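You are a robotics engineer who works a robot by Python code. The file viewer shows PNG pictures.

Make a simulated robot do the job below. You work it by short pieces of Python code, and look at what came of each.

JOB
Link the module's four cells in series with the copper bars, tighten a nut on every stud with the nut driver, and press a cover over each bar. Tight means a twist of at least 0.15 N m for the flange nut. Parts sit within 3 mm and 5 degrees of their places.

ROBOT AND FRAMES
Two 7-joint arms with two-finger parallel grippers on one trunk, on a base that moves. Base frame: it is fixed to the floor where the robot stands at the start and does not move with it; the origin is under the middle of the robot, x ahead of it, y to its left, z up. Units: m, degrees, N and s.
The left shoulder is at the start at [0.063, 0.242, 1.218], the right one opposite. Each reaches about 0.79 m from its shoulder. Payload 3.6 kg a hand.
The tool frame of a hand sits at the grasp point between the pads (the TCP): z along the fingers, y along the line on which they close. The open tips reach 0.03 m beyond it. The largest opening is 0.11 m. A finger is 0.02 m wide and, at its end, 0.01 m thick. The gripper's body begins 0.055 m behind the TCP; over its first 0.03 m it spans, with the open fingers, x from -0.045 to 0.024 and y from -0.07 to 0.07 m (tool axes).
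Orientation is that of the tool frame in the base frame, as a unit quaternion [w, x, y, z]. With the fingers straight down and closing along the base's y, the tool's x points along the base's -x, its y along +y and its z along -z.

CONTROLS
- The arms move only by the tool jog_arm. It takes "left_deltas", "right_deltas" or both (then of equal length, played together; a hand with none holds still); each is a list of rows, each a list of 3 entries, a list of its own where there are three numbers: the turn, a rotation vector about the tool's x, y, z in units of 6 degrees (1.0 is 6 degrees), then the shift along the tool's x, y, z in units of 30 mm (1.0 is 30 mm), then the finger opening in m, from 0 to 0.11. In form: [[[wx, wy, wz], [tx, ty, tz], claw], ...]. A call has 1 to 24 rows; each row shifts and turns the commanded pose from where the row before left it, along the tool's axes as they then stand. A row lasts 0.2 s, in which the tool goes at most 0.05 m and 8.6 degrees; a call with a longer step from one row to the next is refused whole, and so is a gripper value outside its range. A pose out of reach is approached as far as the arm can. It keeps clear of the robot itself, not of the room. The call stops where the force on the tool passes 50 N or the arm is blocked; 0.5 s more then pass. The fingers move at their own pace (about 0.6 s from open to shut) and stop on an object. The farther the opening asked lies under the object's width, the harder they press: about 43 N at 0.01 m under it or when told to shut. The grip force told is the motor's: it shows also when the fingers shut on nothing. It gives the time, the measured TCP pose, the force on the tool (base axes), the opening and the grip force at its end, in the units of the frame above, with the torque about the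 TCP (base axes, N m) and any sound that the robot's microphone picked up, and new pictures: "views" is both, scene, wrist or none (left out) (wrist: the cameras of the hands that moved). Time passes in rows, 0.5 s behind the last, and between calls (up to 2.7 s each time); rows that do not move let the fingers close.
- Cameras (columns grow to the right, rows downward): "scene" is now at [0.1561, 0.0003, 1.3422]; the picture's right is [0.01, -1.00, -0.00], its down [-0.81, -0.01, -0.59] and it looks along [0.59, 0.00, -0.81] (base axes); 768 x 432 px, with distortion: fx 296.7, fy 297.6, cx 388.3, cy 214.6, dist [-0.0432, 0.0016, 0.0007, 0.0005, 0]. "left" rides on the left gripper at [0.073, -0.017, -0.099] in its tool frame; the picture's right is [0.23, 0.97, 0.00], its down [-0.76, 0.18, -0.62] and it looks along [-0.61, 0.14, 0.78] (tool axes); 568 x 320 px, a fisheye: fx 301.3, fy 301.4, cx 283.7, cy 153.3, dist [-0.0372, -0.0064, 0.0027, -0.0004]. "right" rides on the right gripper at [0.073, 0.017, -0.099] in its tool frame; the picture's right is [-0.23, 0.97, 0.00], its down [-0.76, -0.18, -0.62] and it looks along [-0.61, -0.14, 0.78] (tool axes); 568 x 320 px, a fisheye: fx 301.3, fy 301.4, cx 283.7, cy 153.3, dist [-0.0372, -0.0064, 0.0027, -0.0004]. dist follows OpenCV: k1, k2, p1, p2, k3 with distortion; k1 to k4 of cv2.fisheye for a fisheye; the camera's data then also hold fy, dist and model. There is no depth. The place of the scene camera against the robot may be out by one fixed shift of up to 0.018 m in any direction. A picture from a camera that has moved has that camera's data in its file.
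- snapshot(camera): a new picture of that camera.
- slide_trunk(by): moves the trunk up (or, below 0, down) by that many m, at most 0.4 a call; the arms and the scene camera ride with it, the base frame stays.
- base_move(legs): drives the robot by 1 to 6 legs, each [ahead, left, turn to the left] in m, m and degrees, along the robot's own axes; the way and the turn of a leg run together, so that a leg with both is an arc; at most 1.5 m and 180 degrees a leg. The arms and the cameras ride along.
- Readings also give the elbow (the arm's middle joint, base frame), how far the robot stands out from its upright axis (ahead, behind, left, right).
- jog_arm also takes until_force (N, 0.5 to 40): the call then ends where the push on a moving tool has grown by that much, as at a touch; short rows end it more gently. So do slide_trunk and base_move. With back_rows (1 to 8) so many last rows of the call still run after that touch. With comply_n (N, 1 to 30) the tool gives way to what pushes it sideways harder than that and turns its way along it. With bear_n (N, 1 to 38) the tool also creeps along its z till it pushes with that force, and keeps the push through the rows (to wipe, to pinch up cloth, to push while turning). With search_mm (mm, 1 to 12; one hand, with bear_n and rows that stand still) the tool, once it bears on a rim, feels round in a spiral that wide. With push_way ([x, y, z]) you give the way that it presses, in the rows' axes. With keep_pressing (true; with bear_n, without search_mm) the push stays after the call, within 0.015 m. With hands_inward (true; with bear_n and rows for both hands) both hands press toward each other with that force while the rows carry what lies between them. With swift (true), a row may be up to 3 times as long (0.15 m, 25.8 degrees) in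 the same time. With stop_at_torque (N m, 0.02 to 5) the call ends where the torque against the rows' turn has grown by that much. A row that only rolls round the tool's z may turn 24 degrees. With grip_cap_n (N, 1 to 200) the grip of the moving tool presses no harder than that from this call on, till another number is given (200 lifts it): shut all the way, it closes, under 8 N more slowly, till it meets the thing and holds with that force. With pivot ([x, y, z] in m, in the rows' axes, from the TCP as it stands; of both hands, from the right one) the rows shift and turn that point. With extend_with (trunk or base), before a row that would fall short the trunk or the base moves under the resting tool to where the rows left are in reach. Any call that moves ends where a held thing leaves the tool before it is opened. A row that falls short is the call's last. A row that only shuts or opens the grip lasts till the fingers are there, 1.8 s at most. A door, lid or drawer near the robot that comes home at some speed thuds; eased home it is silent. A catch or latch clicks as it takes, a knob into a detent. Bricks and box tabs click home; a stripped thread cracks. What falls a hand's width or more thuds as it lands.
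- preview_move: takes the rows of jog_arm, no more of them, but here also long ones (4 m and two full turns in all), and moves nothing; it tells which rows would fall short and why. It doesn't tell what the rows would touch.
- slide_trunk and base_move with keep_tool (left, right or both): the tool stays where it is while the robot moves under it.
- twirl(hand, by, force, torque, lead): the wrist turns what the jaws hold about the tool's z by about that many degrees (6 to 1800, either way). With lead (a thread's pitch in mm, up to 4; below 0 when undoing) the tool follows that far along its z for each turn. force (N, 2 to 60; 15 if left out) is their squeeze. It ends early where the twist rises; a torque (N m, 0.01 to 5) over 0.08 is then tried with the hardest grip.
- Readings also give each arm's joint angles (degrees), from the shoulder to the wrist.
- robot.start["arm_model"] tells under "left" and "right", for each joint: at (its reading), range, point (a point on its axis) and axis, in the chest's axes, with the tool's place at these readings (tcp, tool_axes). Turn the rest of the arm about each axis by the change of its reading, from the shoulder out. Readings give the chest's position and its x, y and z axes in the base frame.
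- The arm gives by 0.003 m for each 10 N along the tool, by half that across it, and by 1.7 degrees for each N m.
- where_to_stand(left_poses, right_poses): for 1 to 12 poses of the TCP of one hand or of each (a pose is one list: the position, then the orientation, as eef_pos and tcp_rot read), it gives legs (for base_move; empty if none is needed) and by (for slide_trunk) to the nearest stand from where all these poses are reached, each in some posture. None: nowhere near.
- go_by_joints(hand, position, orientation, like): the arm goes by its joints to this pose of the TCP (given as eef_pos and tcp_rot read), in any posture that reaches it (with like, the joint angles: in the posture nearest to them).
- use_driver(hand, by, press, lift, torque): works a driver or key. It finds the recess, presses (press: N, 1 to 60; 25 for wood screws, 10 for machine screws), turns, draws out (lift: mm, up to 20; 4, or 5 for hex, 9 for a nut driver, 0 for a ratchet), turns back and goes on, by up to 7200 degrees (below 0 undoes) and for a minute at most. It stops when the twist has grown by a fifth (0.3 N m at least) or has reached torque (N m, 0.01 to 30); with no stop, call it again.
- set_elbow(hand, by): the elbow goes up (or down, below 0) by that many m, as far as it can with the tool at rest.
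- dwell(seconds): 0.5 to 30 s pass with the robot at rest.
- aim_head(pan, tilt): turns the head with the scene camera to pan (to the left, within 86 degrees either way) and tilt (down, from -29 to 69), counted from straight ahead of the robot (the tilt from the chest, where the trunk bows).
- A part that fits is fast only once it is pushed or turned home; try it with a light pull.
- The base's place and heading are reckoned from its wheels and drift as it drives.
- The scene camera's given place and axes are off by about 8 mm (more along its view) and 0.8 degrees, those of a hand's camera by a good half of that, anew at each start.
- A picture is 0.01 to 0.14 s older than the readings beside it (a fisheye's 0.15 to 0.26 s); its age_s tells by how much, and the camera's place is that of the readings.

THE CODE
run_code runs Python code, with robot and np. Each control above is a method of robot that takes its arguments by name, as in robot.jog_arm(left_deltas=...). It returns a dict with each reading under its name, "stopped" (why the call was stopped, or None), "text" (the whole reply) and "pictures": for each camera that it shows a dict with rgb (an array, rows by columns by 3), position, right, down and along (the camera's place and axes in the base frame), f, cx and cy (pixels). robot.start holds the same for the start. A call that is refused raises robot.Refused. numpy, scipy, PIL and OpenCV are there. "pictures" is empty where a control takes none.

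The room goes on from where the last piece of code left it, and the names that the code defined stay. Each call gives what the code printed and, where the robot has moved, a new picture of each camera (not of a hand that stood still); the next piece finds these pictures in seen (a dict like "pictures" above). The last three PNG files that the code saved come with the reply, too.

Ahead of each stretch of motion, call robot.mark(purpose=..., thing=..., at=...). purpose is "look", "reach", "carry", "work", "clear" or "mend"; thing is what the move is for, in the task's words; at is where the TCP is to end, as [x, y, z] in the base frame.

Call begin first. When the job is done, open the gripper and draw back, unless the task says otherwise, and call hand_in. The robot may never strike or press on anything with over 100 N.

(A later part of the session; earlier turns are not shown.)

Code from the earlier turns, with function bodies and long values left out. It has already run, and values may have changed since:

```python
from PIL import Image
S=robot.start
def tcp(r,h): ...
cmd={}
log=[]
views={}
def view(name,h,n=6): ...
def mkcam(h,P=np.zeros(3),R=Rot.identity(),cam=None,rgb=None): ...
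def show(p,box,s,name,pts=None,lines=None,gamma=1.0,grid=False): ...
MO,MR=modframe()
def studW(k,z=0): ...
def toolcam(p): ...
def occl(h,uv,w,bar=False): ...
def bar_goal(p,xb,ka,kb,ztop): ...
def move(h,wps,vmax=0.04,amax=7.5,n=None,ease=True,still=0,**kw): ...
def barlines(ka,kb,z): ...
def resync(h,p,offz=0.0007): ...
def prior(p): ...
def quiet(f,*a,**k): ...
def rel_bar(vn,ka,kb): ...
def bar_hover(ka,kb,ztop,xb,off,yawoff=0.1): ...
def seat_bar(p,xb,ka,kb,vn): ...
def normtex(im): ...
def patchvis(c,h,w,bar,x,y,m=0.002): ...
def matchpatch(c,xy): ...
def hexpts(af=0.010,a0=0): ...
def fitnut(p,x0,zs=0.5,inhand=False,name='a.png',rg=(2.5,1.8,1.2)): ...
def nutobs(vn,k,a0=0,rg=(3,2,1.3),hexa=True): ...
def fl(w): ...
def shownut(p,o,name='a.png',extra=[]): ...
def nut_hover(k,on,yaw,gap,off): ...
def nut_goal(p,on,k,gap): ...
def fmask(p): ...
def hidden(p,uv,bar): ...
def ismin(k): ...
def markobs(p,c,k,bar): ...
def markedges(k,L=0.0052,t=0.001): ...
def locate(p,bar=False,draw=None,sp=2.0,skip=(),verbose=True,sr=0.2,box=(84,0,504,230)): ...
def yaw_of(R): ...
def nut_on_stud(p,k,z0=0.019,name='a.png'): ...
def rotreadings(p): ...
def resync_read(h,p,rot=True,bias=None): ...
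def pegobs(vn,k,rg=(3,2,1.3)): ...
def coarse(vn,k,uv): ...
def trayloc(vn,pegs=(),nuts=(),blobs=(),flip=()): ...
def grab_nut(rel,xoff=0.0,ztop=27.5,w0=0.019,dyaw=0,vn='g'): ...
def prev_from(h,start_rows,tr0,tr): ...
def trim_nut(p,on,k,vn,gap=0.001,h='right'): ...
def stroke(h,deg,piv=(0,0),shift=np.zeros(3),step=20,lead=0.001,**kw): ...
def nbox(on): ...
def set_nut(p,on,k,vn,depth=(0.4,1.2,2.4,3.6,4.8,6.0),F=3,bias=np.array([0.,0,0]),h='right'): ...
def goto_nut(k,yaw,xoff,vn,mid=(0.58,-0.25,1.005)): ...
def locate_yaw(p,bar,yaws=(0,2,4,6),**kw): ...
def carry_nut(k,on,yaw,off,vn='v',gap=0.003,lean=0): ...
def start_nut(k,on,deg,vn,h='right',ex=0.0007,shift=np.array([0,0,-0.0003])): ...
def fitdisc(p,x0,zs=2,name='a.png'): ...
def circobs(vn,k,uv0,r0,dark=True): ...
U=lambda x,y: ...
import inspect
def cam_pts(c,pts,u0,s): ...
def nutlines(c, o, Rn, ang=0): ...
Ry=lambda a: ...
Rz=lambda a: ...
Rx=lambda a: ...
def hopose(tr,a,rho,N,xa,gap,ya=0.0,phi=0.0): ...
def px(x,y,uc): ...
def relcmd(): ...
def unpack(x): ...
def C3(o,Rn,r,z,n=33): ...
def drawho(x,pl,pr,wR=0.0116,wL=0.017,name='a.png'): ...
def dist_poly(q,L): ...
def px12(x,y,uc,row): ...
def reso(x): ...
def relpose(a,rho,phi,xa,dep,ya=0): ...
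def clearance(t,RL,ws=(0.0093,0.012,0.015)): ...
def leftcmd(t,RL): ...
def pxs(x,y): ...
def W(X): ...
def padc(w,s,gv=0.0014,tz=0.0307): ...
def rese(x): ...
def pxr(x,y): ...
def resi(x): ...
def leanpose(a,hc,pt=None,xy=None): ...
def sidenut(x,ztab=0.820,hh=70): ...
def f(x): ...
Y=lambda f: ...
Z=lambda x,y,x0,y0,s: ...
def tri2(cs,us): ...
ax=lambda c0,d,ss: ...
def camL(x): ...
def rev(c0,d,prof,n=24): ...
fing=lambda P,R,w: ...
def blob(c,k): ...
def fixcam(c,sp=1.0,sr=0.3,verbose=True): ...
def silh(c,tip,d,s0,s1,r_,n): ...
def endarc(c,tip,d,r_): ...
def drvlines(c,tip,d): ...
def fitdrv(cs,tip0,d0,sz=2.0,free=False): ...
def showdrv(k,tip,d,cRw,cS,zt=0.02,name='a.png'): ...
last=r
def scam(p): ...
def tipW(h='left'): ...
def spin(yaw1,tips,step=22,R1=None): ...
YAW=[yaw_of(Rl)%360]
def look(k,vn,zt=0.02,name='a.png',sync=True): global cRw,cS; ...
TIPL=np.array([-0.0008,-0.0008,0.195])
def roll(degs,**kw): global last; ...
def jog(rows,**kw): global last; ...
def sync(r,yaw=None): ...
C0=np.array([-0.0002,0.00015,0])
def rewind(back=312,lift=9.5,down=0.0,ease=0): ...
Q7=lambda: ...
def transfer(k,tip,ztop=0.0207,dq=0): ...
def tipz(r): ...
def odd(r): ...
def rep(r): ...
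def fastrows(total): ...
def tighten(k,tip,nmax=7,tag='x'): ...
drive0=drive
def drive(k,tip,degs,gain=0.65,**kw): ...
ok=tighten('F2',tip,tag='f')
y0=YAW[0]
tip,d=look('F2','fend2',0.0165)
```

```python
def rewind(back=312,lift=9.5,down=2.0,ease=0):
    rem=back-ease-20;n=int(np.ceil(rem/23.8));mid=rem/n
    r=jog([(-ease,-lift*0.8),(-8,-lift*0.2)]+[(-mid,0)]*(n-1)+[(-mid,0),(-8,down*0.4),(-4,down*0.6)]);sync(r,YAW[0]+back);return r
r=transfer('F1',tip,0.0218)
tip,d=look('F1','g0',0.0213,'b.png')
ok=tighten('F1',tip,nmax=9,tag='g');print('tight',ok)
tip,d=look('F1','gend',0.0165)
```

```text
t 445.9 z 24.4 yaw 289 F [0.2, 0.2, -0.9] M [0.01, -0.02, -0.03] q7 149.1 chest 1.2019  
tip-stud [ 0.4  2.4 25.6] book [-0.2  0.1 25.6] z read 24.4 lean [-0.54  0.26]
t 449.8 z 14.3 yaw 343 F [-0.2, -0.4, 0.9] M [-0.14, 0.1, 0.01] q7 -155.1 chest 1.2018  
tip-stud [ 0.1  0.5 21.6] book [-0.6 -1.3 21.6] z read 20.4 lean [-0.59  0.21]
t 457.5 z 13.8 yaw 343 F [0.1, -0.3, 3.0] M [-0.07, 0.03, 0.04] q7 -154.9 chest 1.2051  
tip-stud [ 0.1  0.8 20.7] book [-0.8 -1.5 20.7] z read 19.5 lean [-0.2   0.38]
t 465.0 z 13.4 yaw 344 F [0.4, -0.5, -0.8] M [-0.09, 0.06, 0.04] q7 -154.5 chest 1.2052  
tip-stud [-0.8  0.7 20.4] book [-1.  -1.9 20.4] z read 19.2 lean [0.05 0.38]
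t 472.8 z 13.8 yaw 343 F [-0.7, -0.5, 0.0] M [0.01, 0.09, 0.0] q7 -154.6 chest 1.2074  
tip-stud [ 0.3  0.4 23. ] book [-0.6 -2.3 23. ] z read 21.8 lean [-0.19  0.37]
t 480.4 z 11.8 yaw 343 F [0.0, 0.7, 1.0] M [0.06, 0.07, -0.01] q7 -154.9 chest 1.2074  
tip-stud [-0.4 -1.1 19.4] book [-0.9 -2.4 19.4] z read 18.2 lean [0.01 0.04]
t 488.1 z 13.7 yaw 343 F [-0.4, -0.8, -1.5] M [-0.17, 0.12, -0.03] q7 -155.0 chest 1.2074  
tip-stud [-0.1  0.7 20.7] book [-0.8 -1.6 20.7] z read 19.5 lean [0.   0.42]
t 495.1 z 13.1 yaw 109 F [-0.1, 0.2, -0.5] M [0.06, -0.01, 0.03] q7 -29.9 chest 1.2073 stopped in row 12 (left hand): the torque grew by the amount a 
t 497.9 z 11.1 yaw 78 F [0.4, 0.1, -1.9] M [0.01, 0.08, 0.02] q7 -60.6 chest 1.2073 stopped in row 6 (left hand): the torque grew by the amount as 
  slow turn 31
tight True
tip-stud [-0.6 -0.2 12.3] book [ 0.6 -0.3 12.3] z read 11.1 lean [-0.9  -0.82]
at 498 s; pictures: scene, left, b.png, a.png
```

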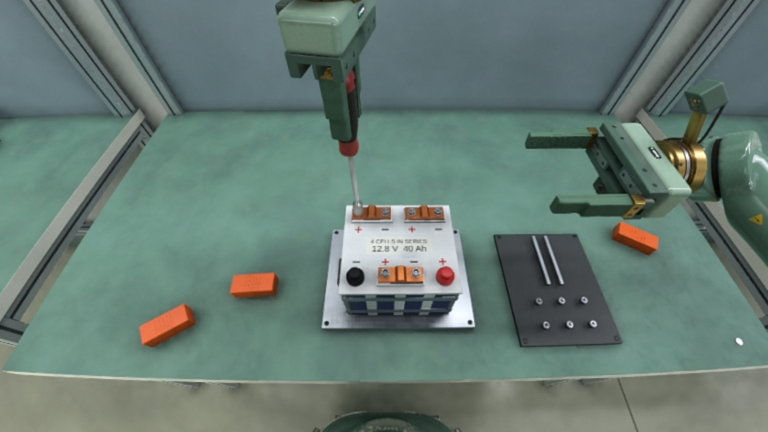

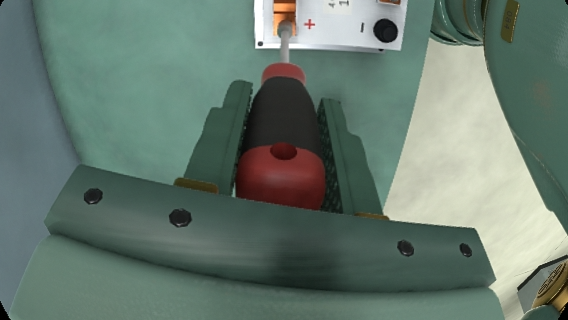

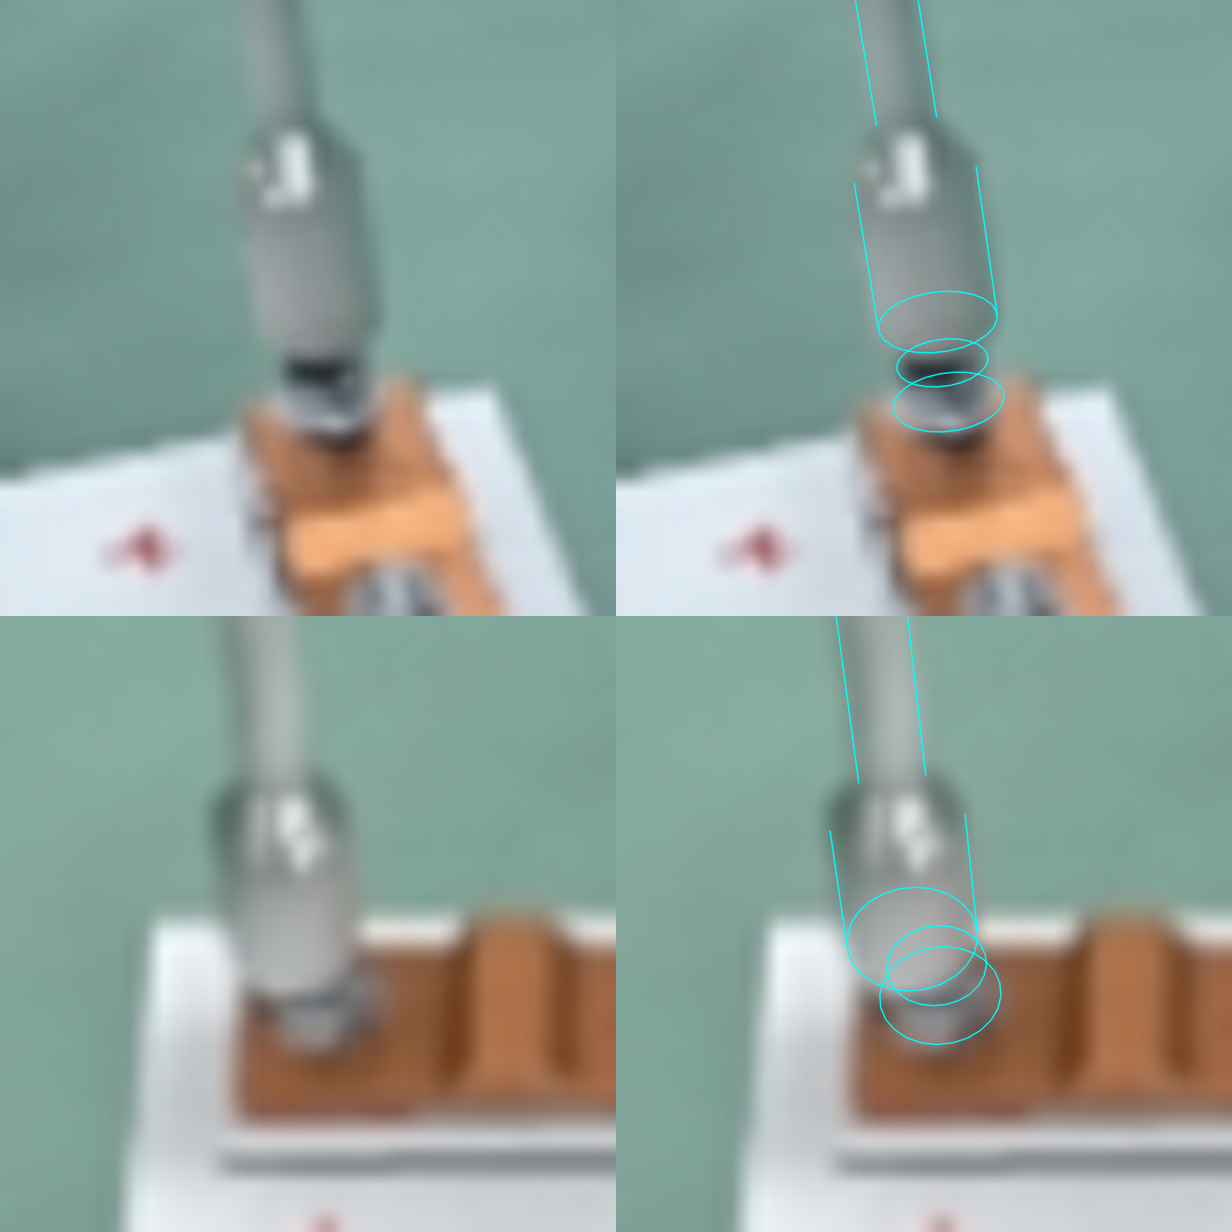

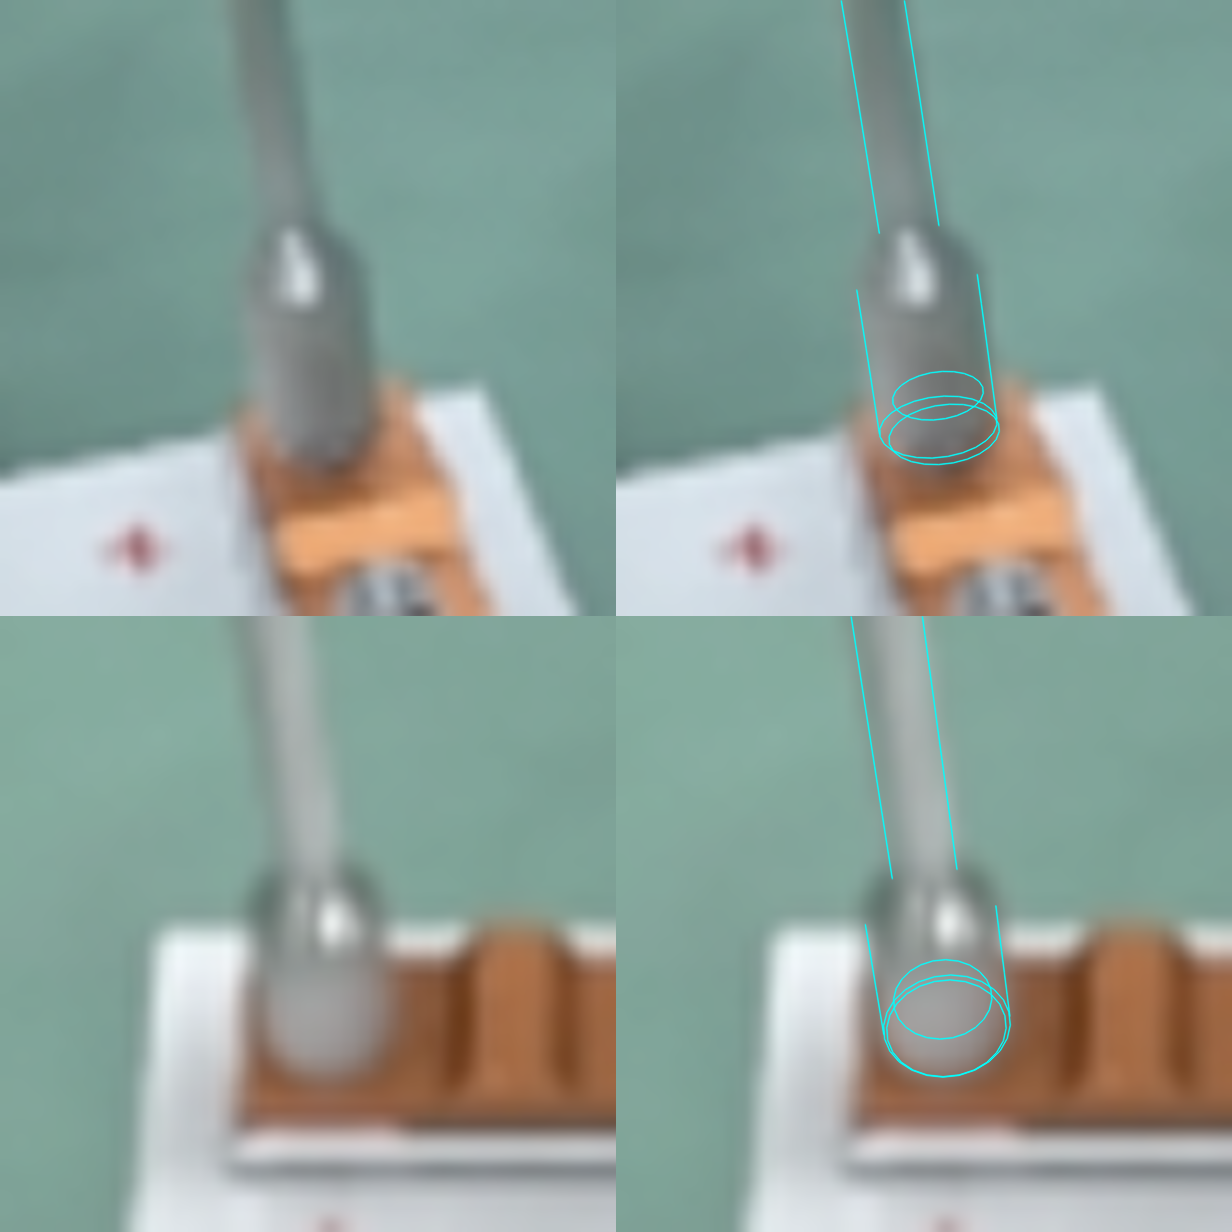

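```python
r=transfer('N2',tip,0.0212,dq=21)
tip,d=look('N2','i0',0.0207,'b.png')
print(robot.preview_move(left_deltas=[[[0,0,a/6],[0,0,0],0.0] for a in fastrows(306)])['text'])
fixcam(scam(views['i0s']),1.5,0.3);fixcam(mkcam('right',cmd['right'][0],cmd['right'][1],rgb=views['i0r']['rgb']),1.5,0.4);print(last['left_joint angles'],last['left_elbow'])
```

```text
t 500.5 z 22.6 yaw 270 F [-0.6, 0.5, -1.3] M [0.0, -0.01, 0.01] q7 152.5 chest 1.2074  
tip-stud [ 2.3  2.1 23.8] book [-0.2  0.1 23.8] z read 22.6 lean [0.43 0.72]
every row is in reach
fix [-0.23  0.04  1.67 -0.11  0.08  0.07] 5 0.06
fix [ 0.84 -0.24  0.99  0.11  0.24 -0.21] 8 0.06
[122.8, 15.1, -88.3, 111.9, -98.7, 107.4, 152.5] [0.544, 0.1907, 1.3351]
at 500 s; pictures: scene, left, b.png
```

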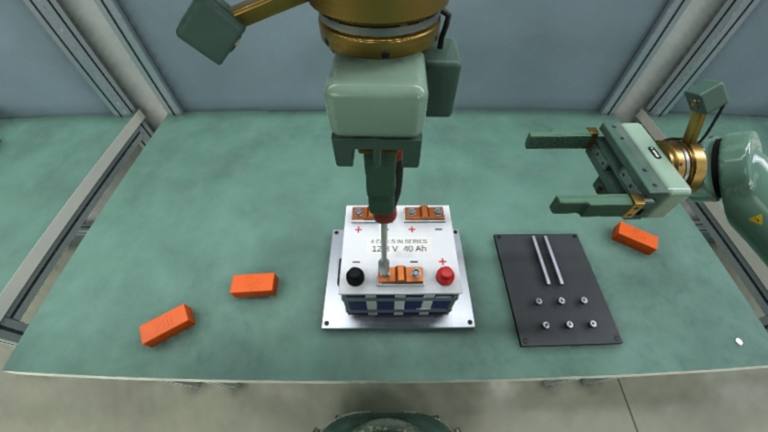

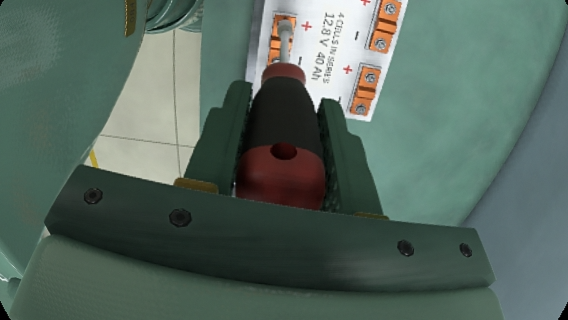

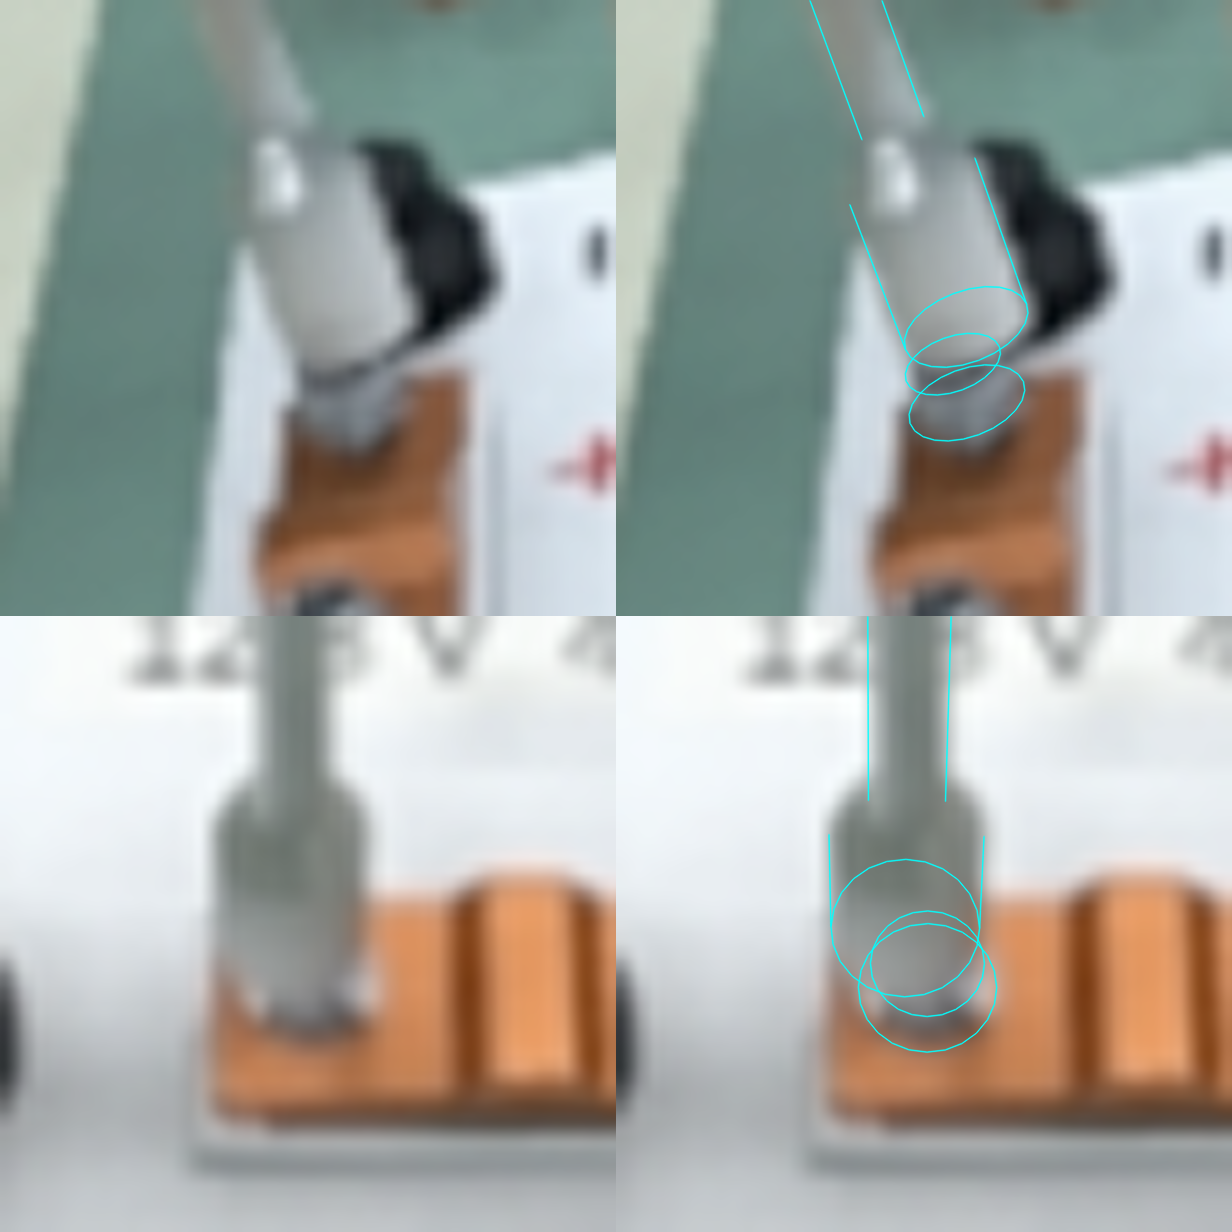

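```python
print('hand lean',np.degrees(tcp(last,'left')[1].apply([0,0,1])[:2]).round(2))
TILT=[0.0]
def drive(k,tip,degs,gain=0.65,**kw):
    global last
    P,R=cmd['left'];sh=np.zeros(3);rows=[[[0,0,float(a)/6],[0,0,0],0.0] for a in degs]
    if tip is not None:
        sh=studW(k,0)+C0-tip;sh[2]=0
        big=np.linalg.norm(sh)>0.0018;sh*=1.0 if big else gain
        lean=tcp(last,'left')[1].apply([0,0,1])*[1,1,0]
        tl=-0.7*lean*0.195 if big else np.zeros(3)           # part of the tip's shift made by standing the hand upright
        w=np.cross([0,0,-1],tl/0.195);rows[0][0]=list(map(float,np.degrees(R.inv().apply(w))/6+[0,0,degs[0]/6]))
        rows[0][1]=list(map(float,R.inv().apply(sh-tl)/0.03))
        if big: rows=[rows[0],[[0,0,0],[0,0,0],0.0]]+rows[1:];P=studW(k,0)+C0-R.apply(TIPL)-sh
    r=robot.jog_arm(left_deltas=rows,**kw);last=r;log.append(r);rep(r)
    cmd['left']=(P+sh,R);y=YAW[0]-sum(degs)
    if r['stopped']:
        y=yaw_of(tcp(r,'left')[1]);y+=360*round((YAW[0]-sum(degs)/2-y)/360)
    sync(r,y);return r
src=inspect.getsource(tighten).replace('>0.003:','>0.0045:');exec(src)
ok=tighten('N2',tip,nmax=9,tag='i');print('tight',ok)
tip,d=look('N2','iend',0.0165)
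```

```text
hand lean [ 0.32 -0.  ]
t 506.1 z 13.8 yaw 324 F [0.0, -0.1, 4.4] M [0.04, -0.13, 0.02] q7 -152.0 chest 1.2074  
tip-stud [ 0.  -0.2 21.8] book [-0.2  0.1 21.8] z read 20.6 lean [0.52 0.48]
t 513.8 z 13.8 yaw 324 F [0.4, 0.6, 3.5] M [0.03, -0.09, 0.01] q7 -151.8 chest 1.2075  
tip-stud [-0.4  0.3 19.1] book [-0.4  0.3 19.1] z read 17.9 lean [0.26 0.72]
t 521.5 z 11.9 yaw 324 F [0.5, 0.3, 1.1] M [-0.05, -0.15, -0.03] q7 -152.0 chest 1.207  
tip-stud [-0.2 -0.1 20.3] book [-0.2  0.3 20.3] z read 19.1 lean [0.43 0.34]
t 529.3 z 13.2 yaw 324 F [0.5, 0.5, -0.4] M [0.03, -0.11, -0.02] q7 -152.0 chest 1.2074  
tip-stud [-0.4  0.4 21.9] book [-0.2  0.4 21.9] z read 20.7 lean [0.31 0.74]
t 536.9 z 12.2 yaw 324 F [0.1, 0.1, -0.3] M [0.03, -0.08, -0.01] q7 -151.5 chest 1.2057  
tip-stud [ 0.3  0.8 19.5] book [-0.1  0.3 19.5] z read 18.3 lean [0.13 0.73]
t 544.8 z 10.0 yaw 324 F [0.9, 0.7, 0.9] M [-0.03, -0.08, 0.05] q7 -151.3 chest 1.2081  
tip-stud [-0.  -0.  18.2] book [-0.4 -0.1 18.2] z read 17.0 lean [0.24 0.49]
t 550.9 z 13.4 yaw 164 F [0.6, 0.7, -1.0] M [0.0, 0.03, 0.0] q7 48.5 chest 1.2056 stopped in row 9 (left hand): the torque grew by the amount as 
t 553.9 z 10.2 yaw 133 F [-0.6, 0.0, -1.0] M [-0.07, 0.09, -0.01] q7 17.1 chest 1.2056 stopped in row 7 (left hand): the torque grew by the amount as 
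  slow turn 32
tight True
tip-stud [ 0.3  0.3 11.4] book [ 0.3  1.9 11.4] z read 10.2 lean [0.32 0.37]
at 554 s; pictures: scene, left, a.png
```

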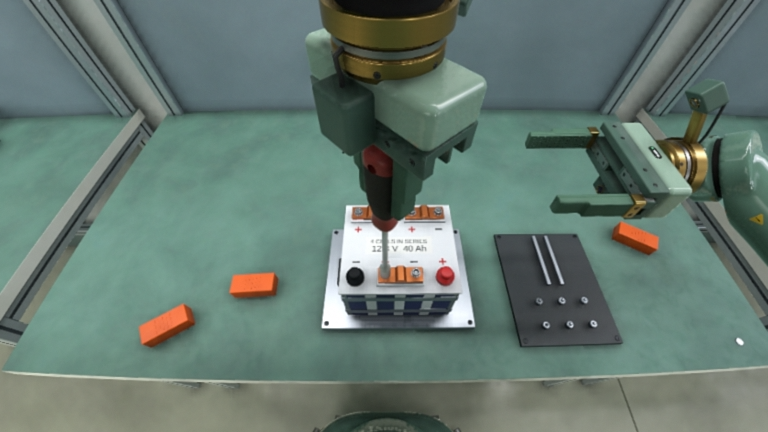

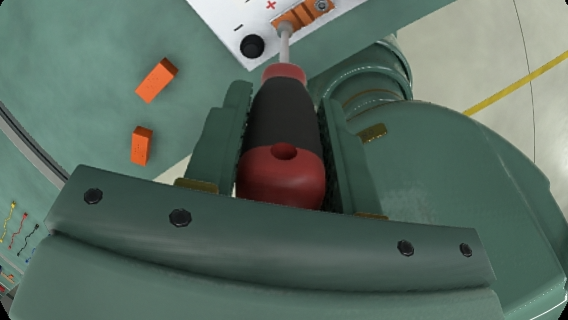

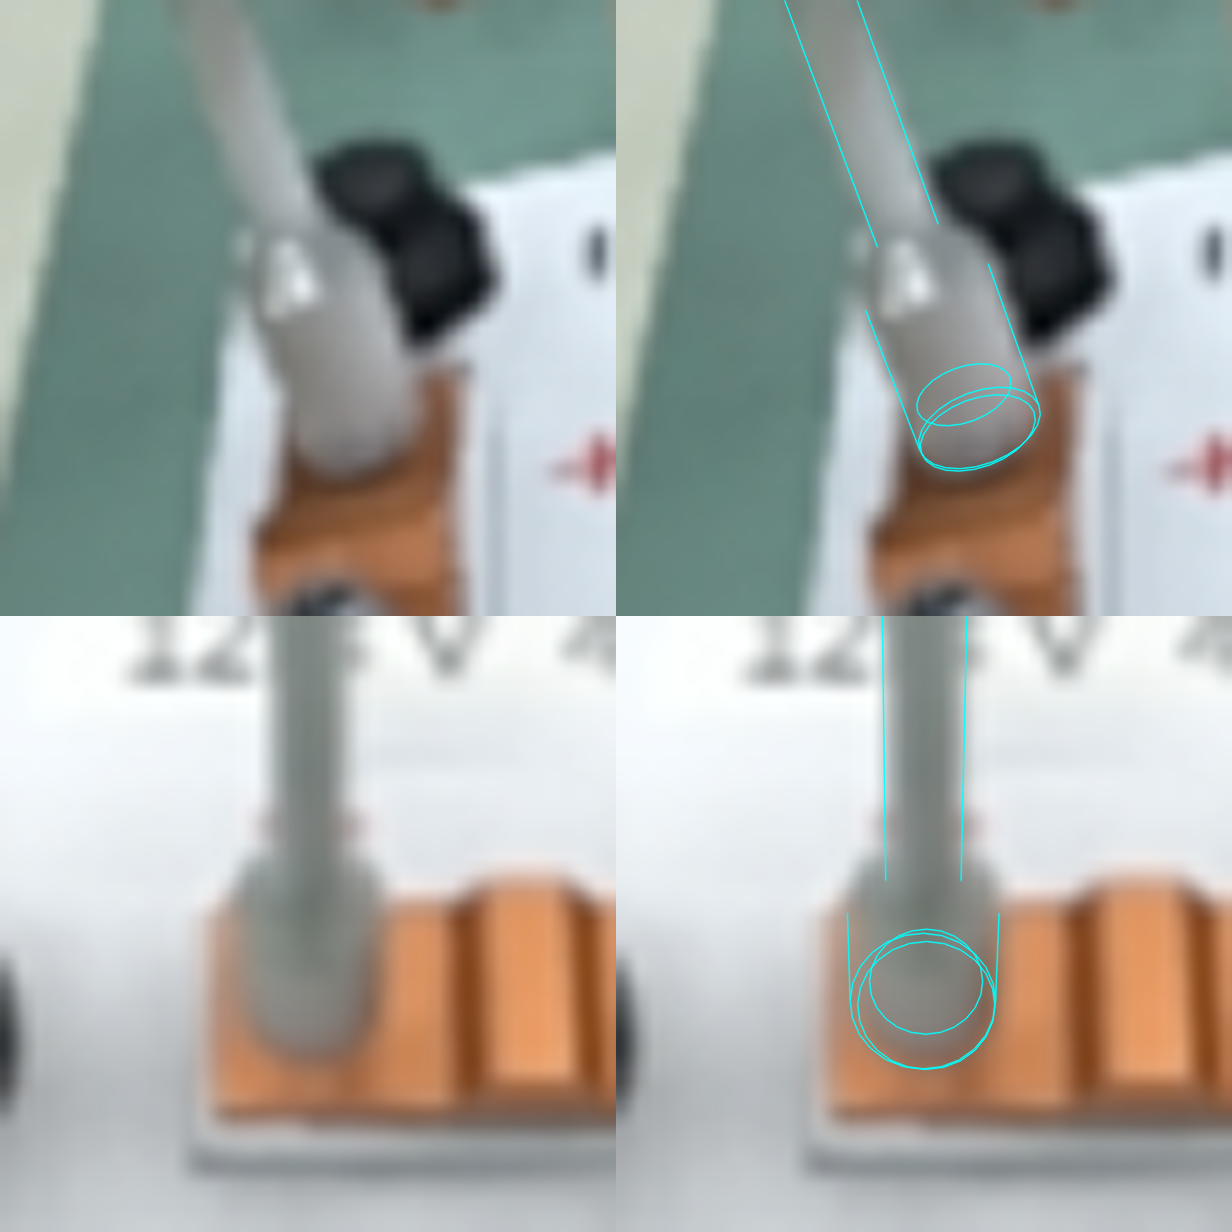

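```python
C0=np.array([0.0001,0.00015,0])
r=transfer('N3',tip,0.0212)
tip,d=look('N3','j0',0.0207,'b.png')
ok=tighten('N3',tip,nmax=9,tag='j');print('tight',ok)
tip,d=look('N3','jend',0.0165)
```

```text
t 555.8 z 23.4 yaw 268 F [-0.2, 0.2, -1.5] M [0.02, 0.02, -0.01] q7 151.9 chest 1.2056  
tip-stud [ 1.3  1.2 24.6] book [ 0.1  0.2 24.6] z read 23.4 lean [0.16 0.4 ]
t 559.7 z 13.9 yaw 321 F [-0.1, -1.4, 1.3] M [-0.04, -0.02, 0.0] q7 -153.9 chest 1.2057  
tip-stud [ 0.6  0.4 22. ] book [-0.7 -0.5 22. ] z read 20.8 lean [0.38 0.36]
t 567.4 z 13.6 yaw 322 F [0.5, -0.5, 0.7] M [0.04, 0.01, 0.01] q7 -152.9 chest 1.2056  
tip-stud [ 0.2  0.4 20.3] book [-1.  -0.7 20.3] z read 19.1 lean [-0.2   0.43]
t 575.2 z 11.7 yaw 321 F [1.0, 0.3, 3.8] M [-0.02, -0.14, 0.01] q7 -152.8 chest 1.2057  
tip-stud [-0.4 -0.2 20. ] book [-1.  -0.9 20. ] z read 18.8 lean [0.38 0.16]
t 582.8 z 11.7 yaw 321 F [0.1, 0.3, 1.7] M [0.02, 0.05, -0.04] q7 -153.1 chest 1.2056  
tip-stud [-0.2  0.2 18.7] book [-0.7 -0.6 18.7] z read 17.5 lean [0.28 0.18]
t 590.5 z 11.7 yaw 321 F [0.5, 0.5, 3.9] M [0.05, 0.03, 0.02] q7 -153.4 chest 1.2047  
tip-stud [-0.   0.3 17.4] book [-0.5 -0.7 17.4] z read 16.2 lean [0.43 0.35]
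t 597.3 z 10.7 yaw 108 F [-0.4, 0.4, -0.6] M [0.0, 0.04, 0.0] q7 -7.2 chest 1.2042 stopped in row 11 (left hand): the torque grew by the amount a 
t 600.4 z 10.3 yaw 76 F [0.1, -0.8, -1.3] M [0.04, 0.04, 0.02] q7 -39.3 chest 1.2042 stopped in row 7 (left hand): the torque grew by the amount as 
  slow turn 32
tight True
tip-stud [ 0.4  0.  11.5] book [ 1.4  0.6 11.5] z read 10.3 lean [-0.34 -1.09]
at 600 s; pictures: scene, left, b.png, a.png
```

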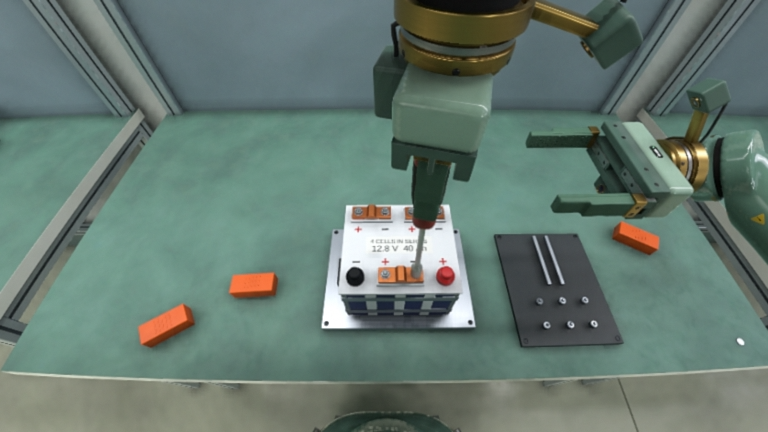

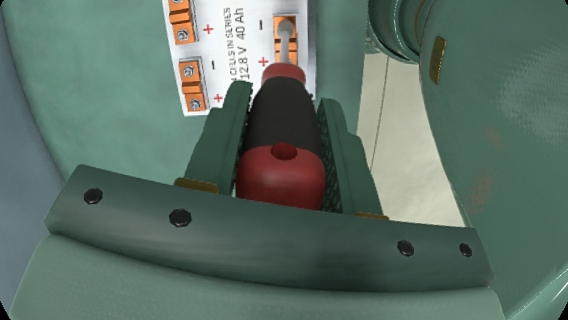

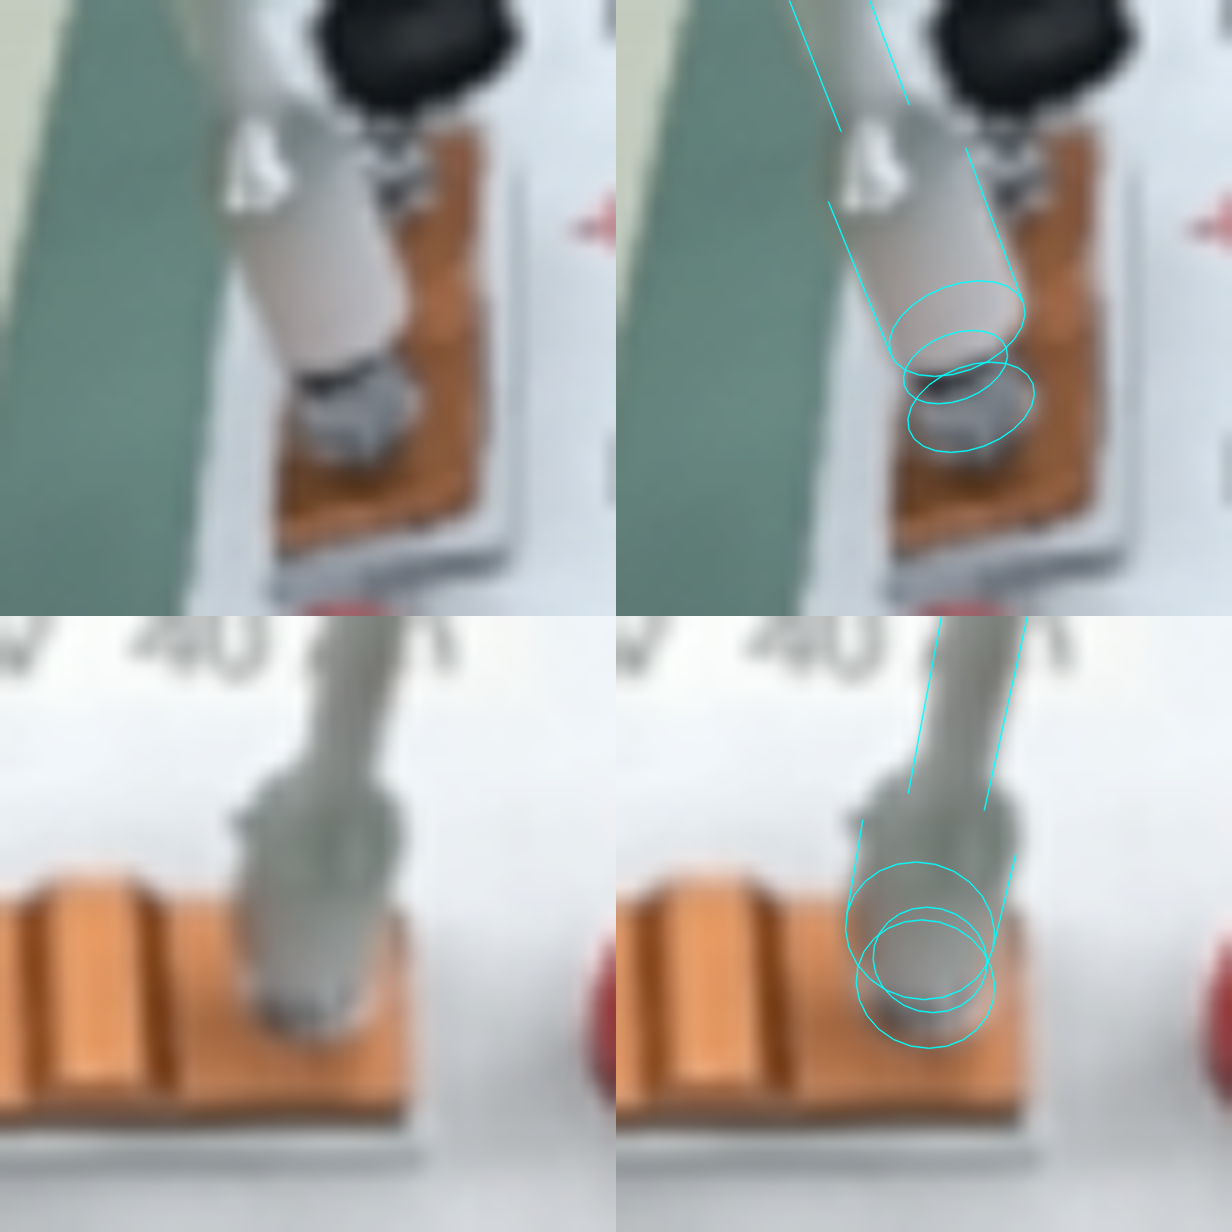

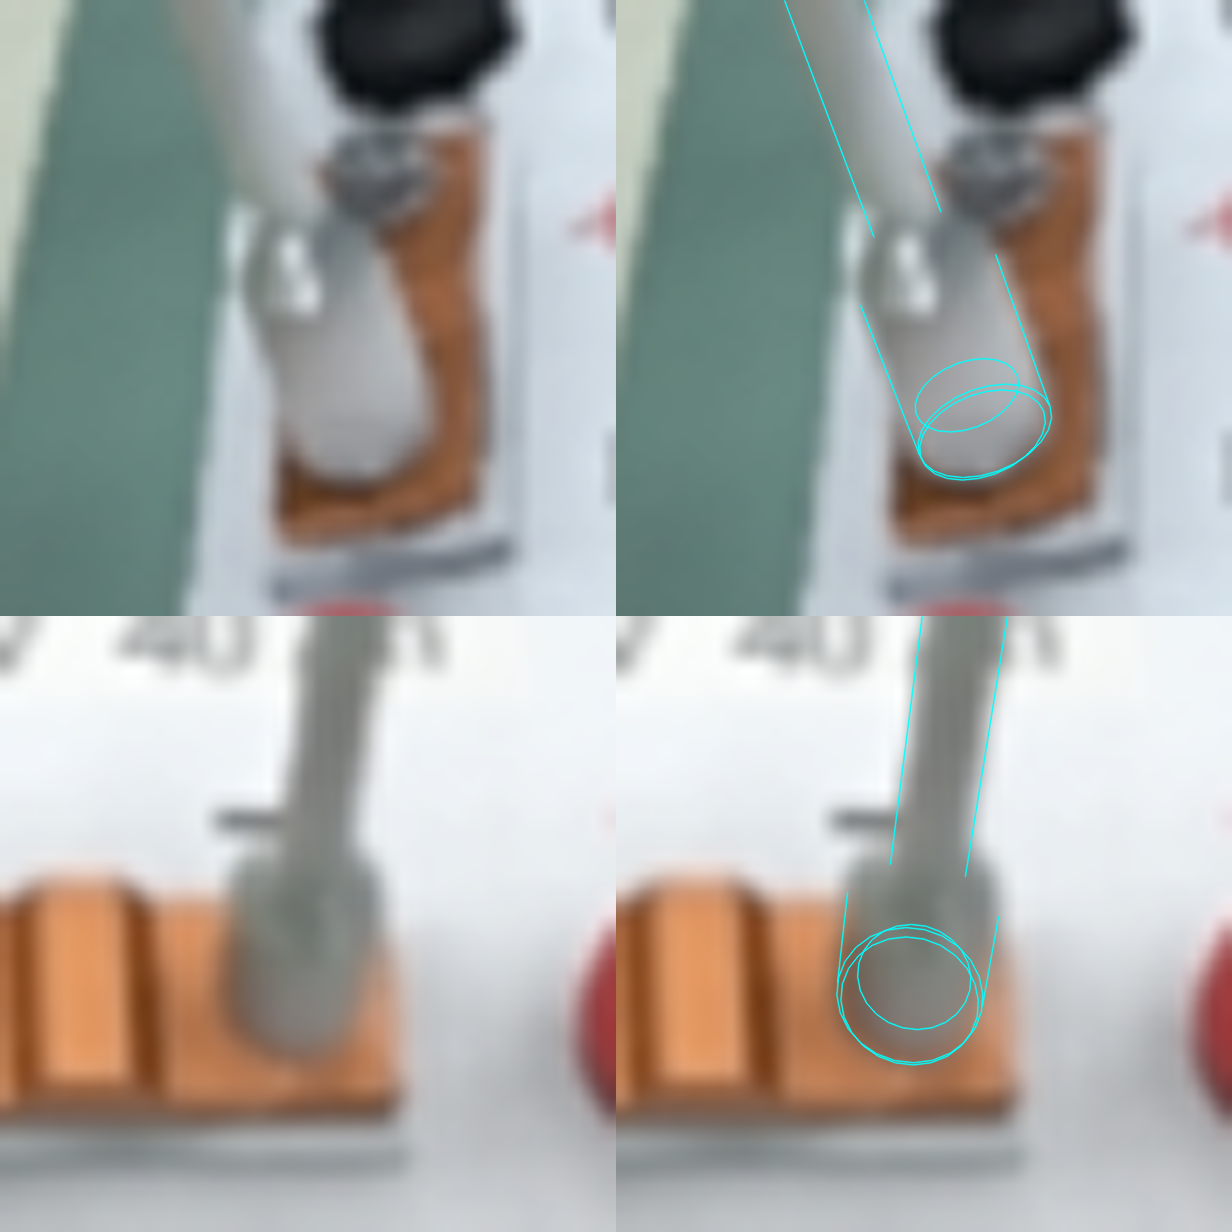

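```python
r=jog([(2.5,0),(2.5,0),(2,0),(0,0),(0,0)],stop_at_torque=0.45);rep(r)
sync(r,YAW[0]-7 if not r['stopped'] else yaw_of(tcp(r,'left')[1]))
for i in range(3):
    q=robot.snapshot('left');print({k:q[k] for k in q if 'moment' in k})
```

```text
t 602.2 z 10.3 yaw 69 F [-0.3, -0.4, -1.8] M [0.03, 0.11, 0.18] q7 -46.3 chest 1.2043  
Traceback (most recent call last):
  File "code161", line 4, in <module>
    q=robot.snapshot('left');print({k:q[k] for k in q if 'moment' in k})
TypeError: Robot.__getattr__.<locals>.call() takes 0 positional arguments but 1 was given
at 602 s; pictures: scene, left
```

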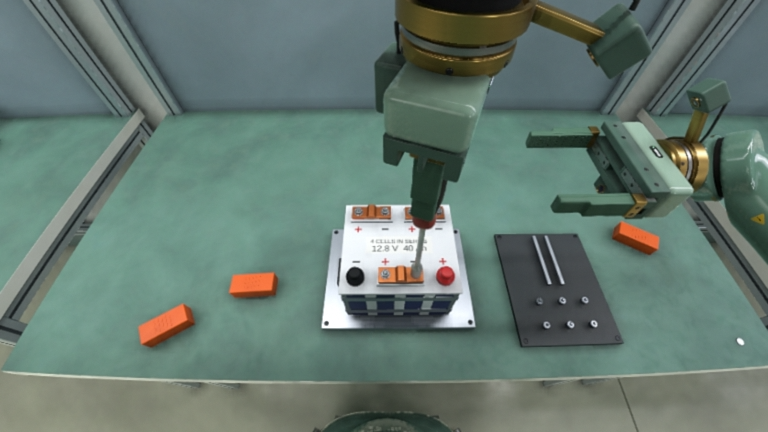

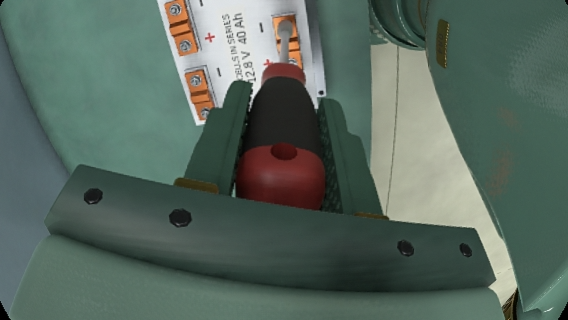

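```python
ps=view('cvS','scene',10);cS=fixcam(scam(ps),1.5,0.3)
c7=views['n7c']['loccam']
ims=[show(cS,(130,255,290,355),7,None,gamma=0.9),show(cS,(600,210,680,260),14,None,gamma=0.9)]
Image.fromarray(np.vstack(ims)).save('a.png')
show(c7,(70,105,190,230),8,'b.png',gamma=0.7)
pr=view('cvR','right',8);cRw=fixcam(mkcam('right',cmd['right'][0],cmd['right'][1],rgb=pr['rgb']),1.5,0.4)
show(views['fl_e'],(465,100,568,200),9,'c.png',gamma=0.7)
```

```text
fix [-0.7  -0.16  2.13 -0.01  0.06 -0.01] 5 0.04
fix [ 1.23 -0.49  0.13  0.24  0.33 -0.18] 8 0.07
at 602 s; pictures: a.png, b.png, c.png
```

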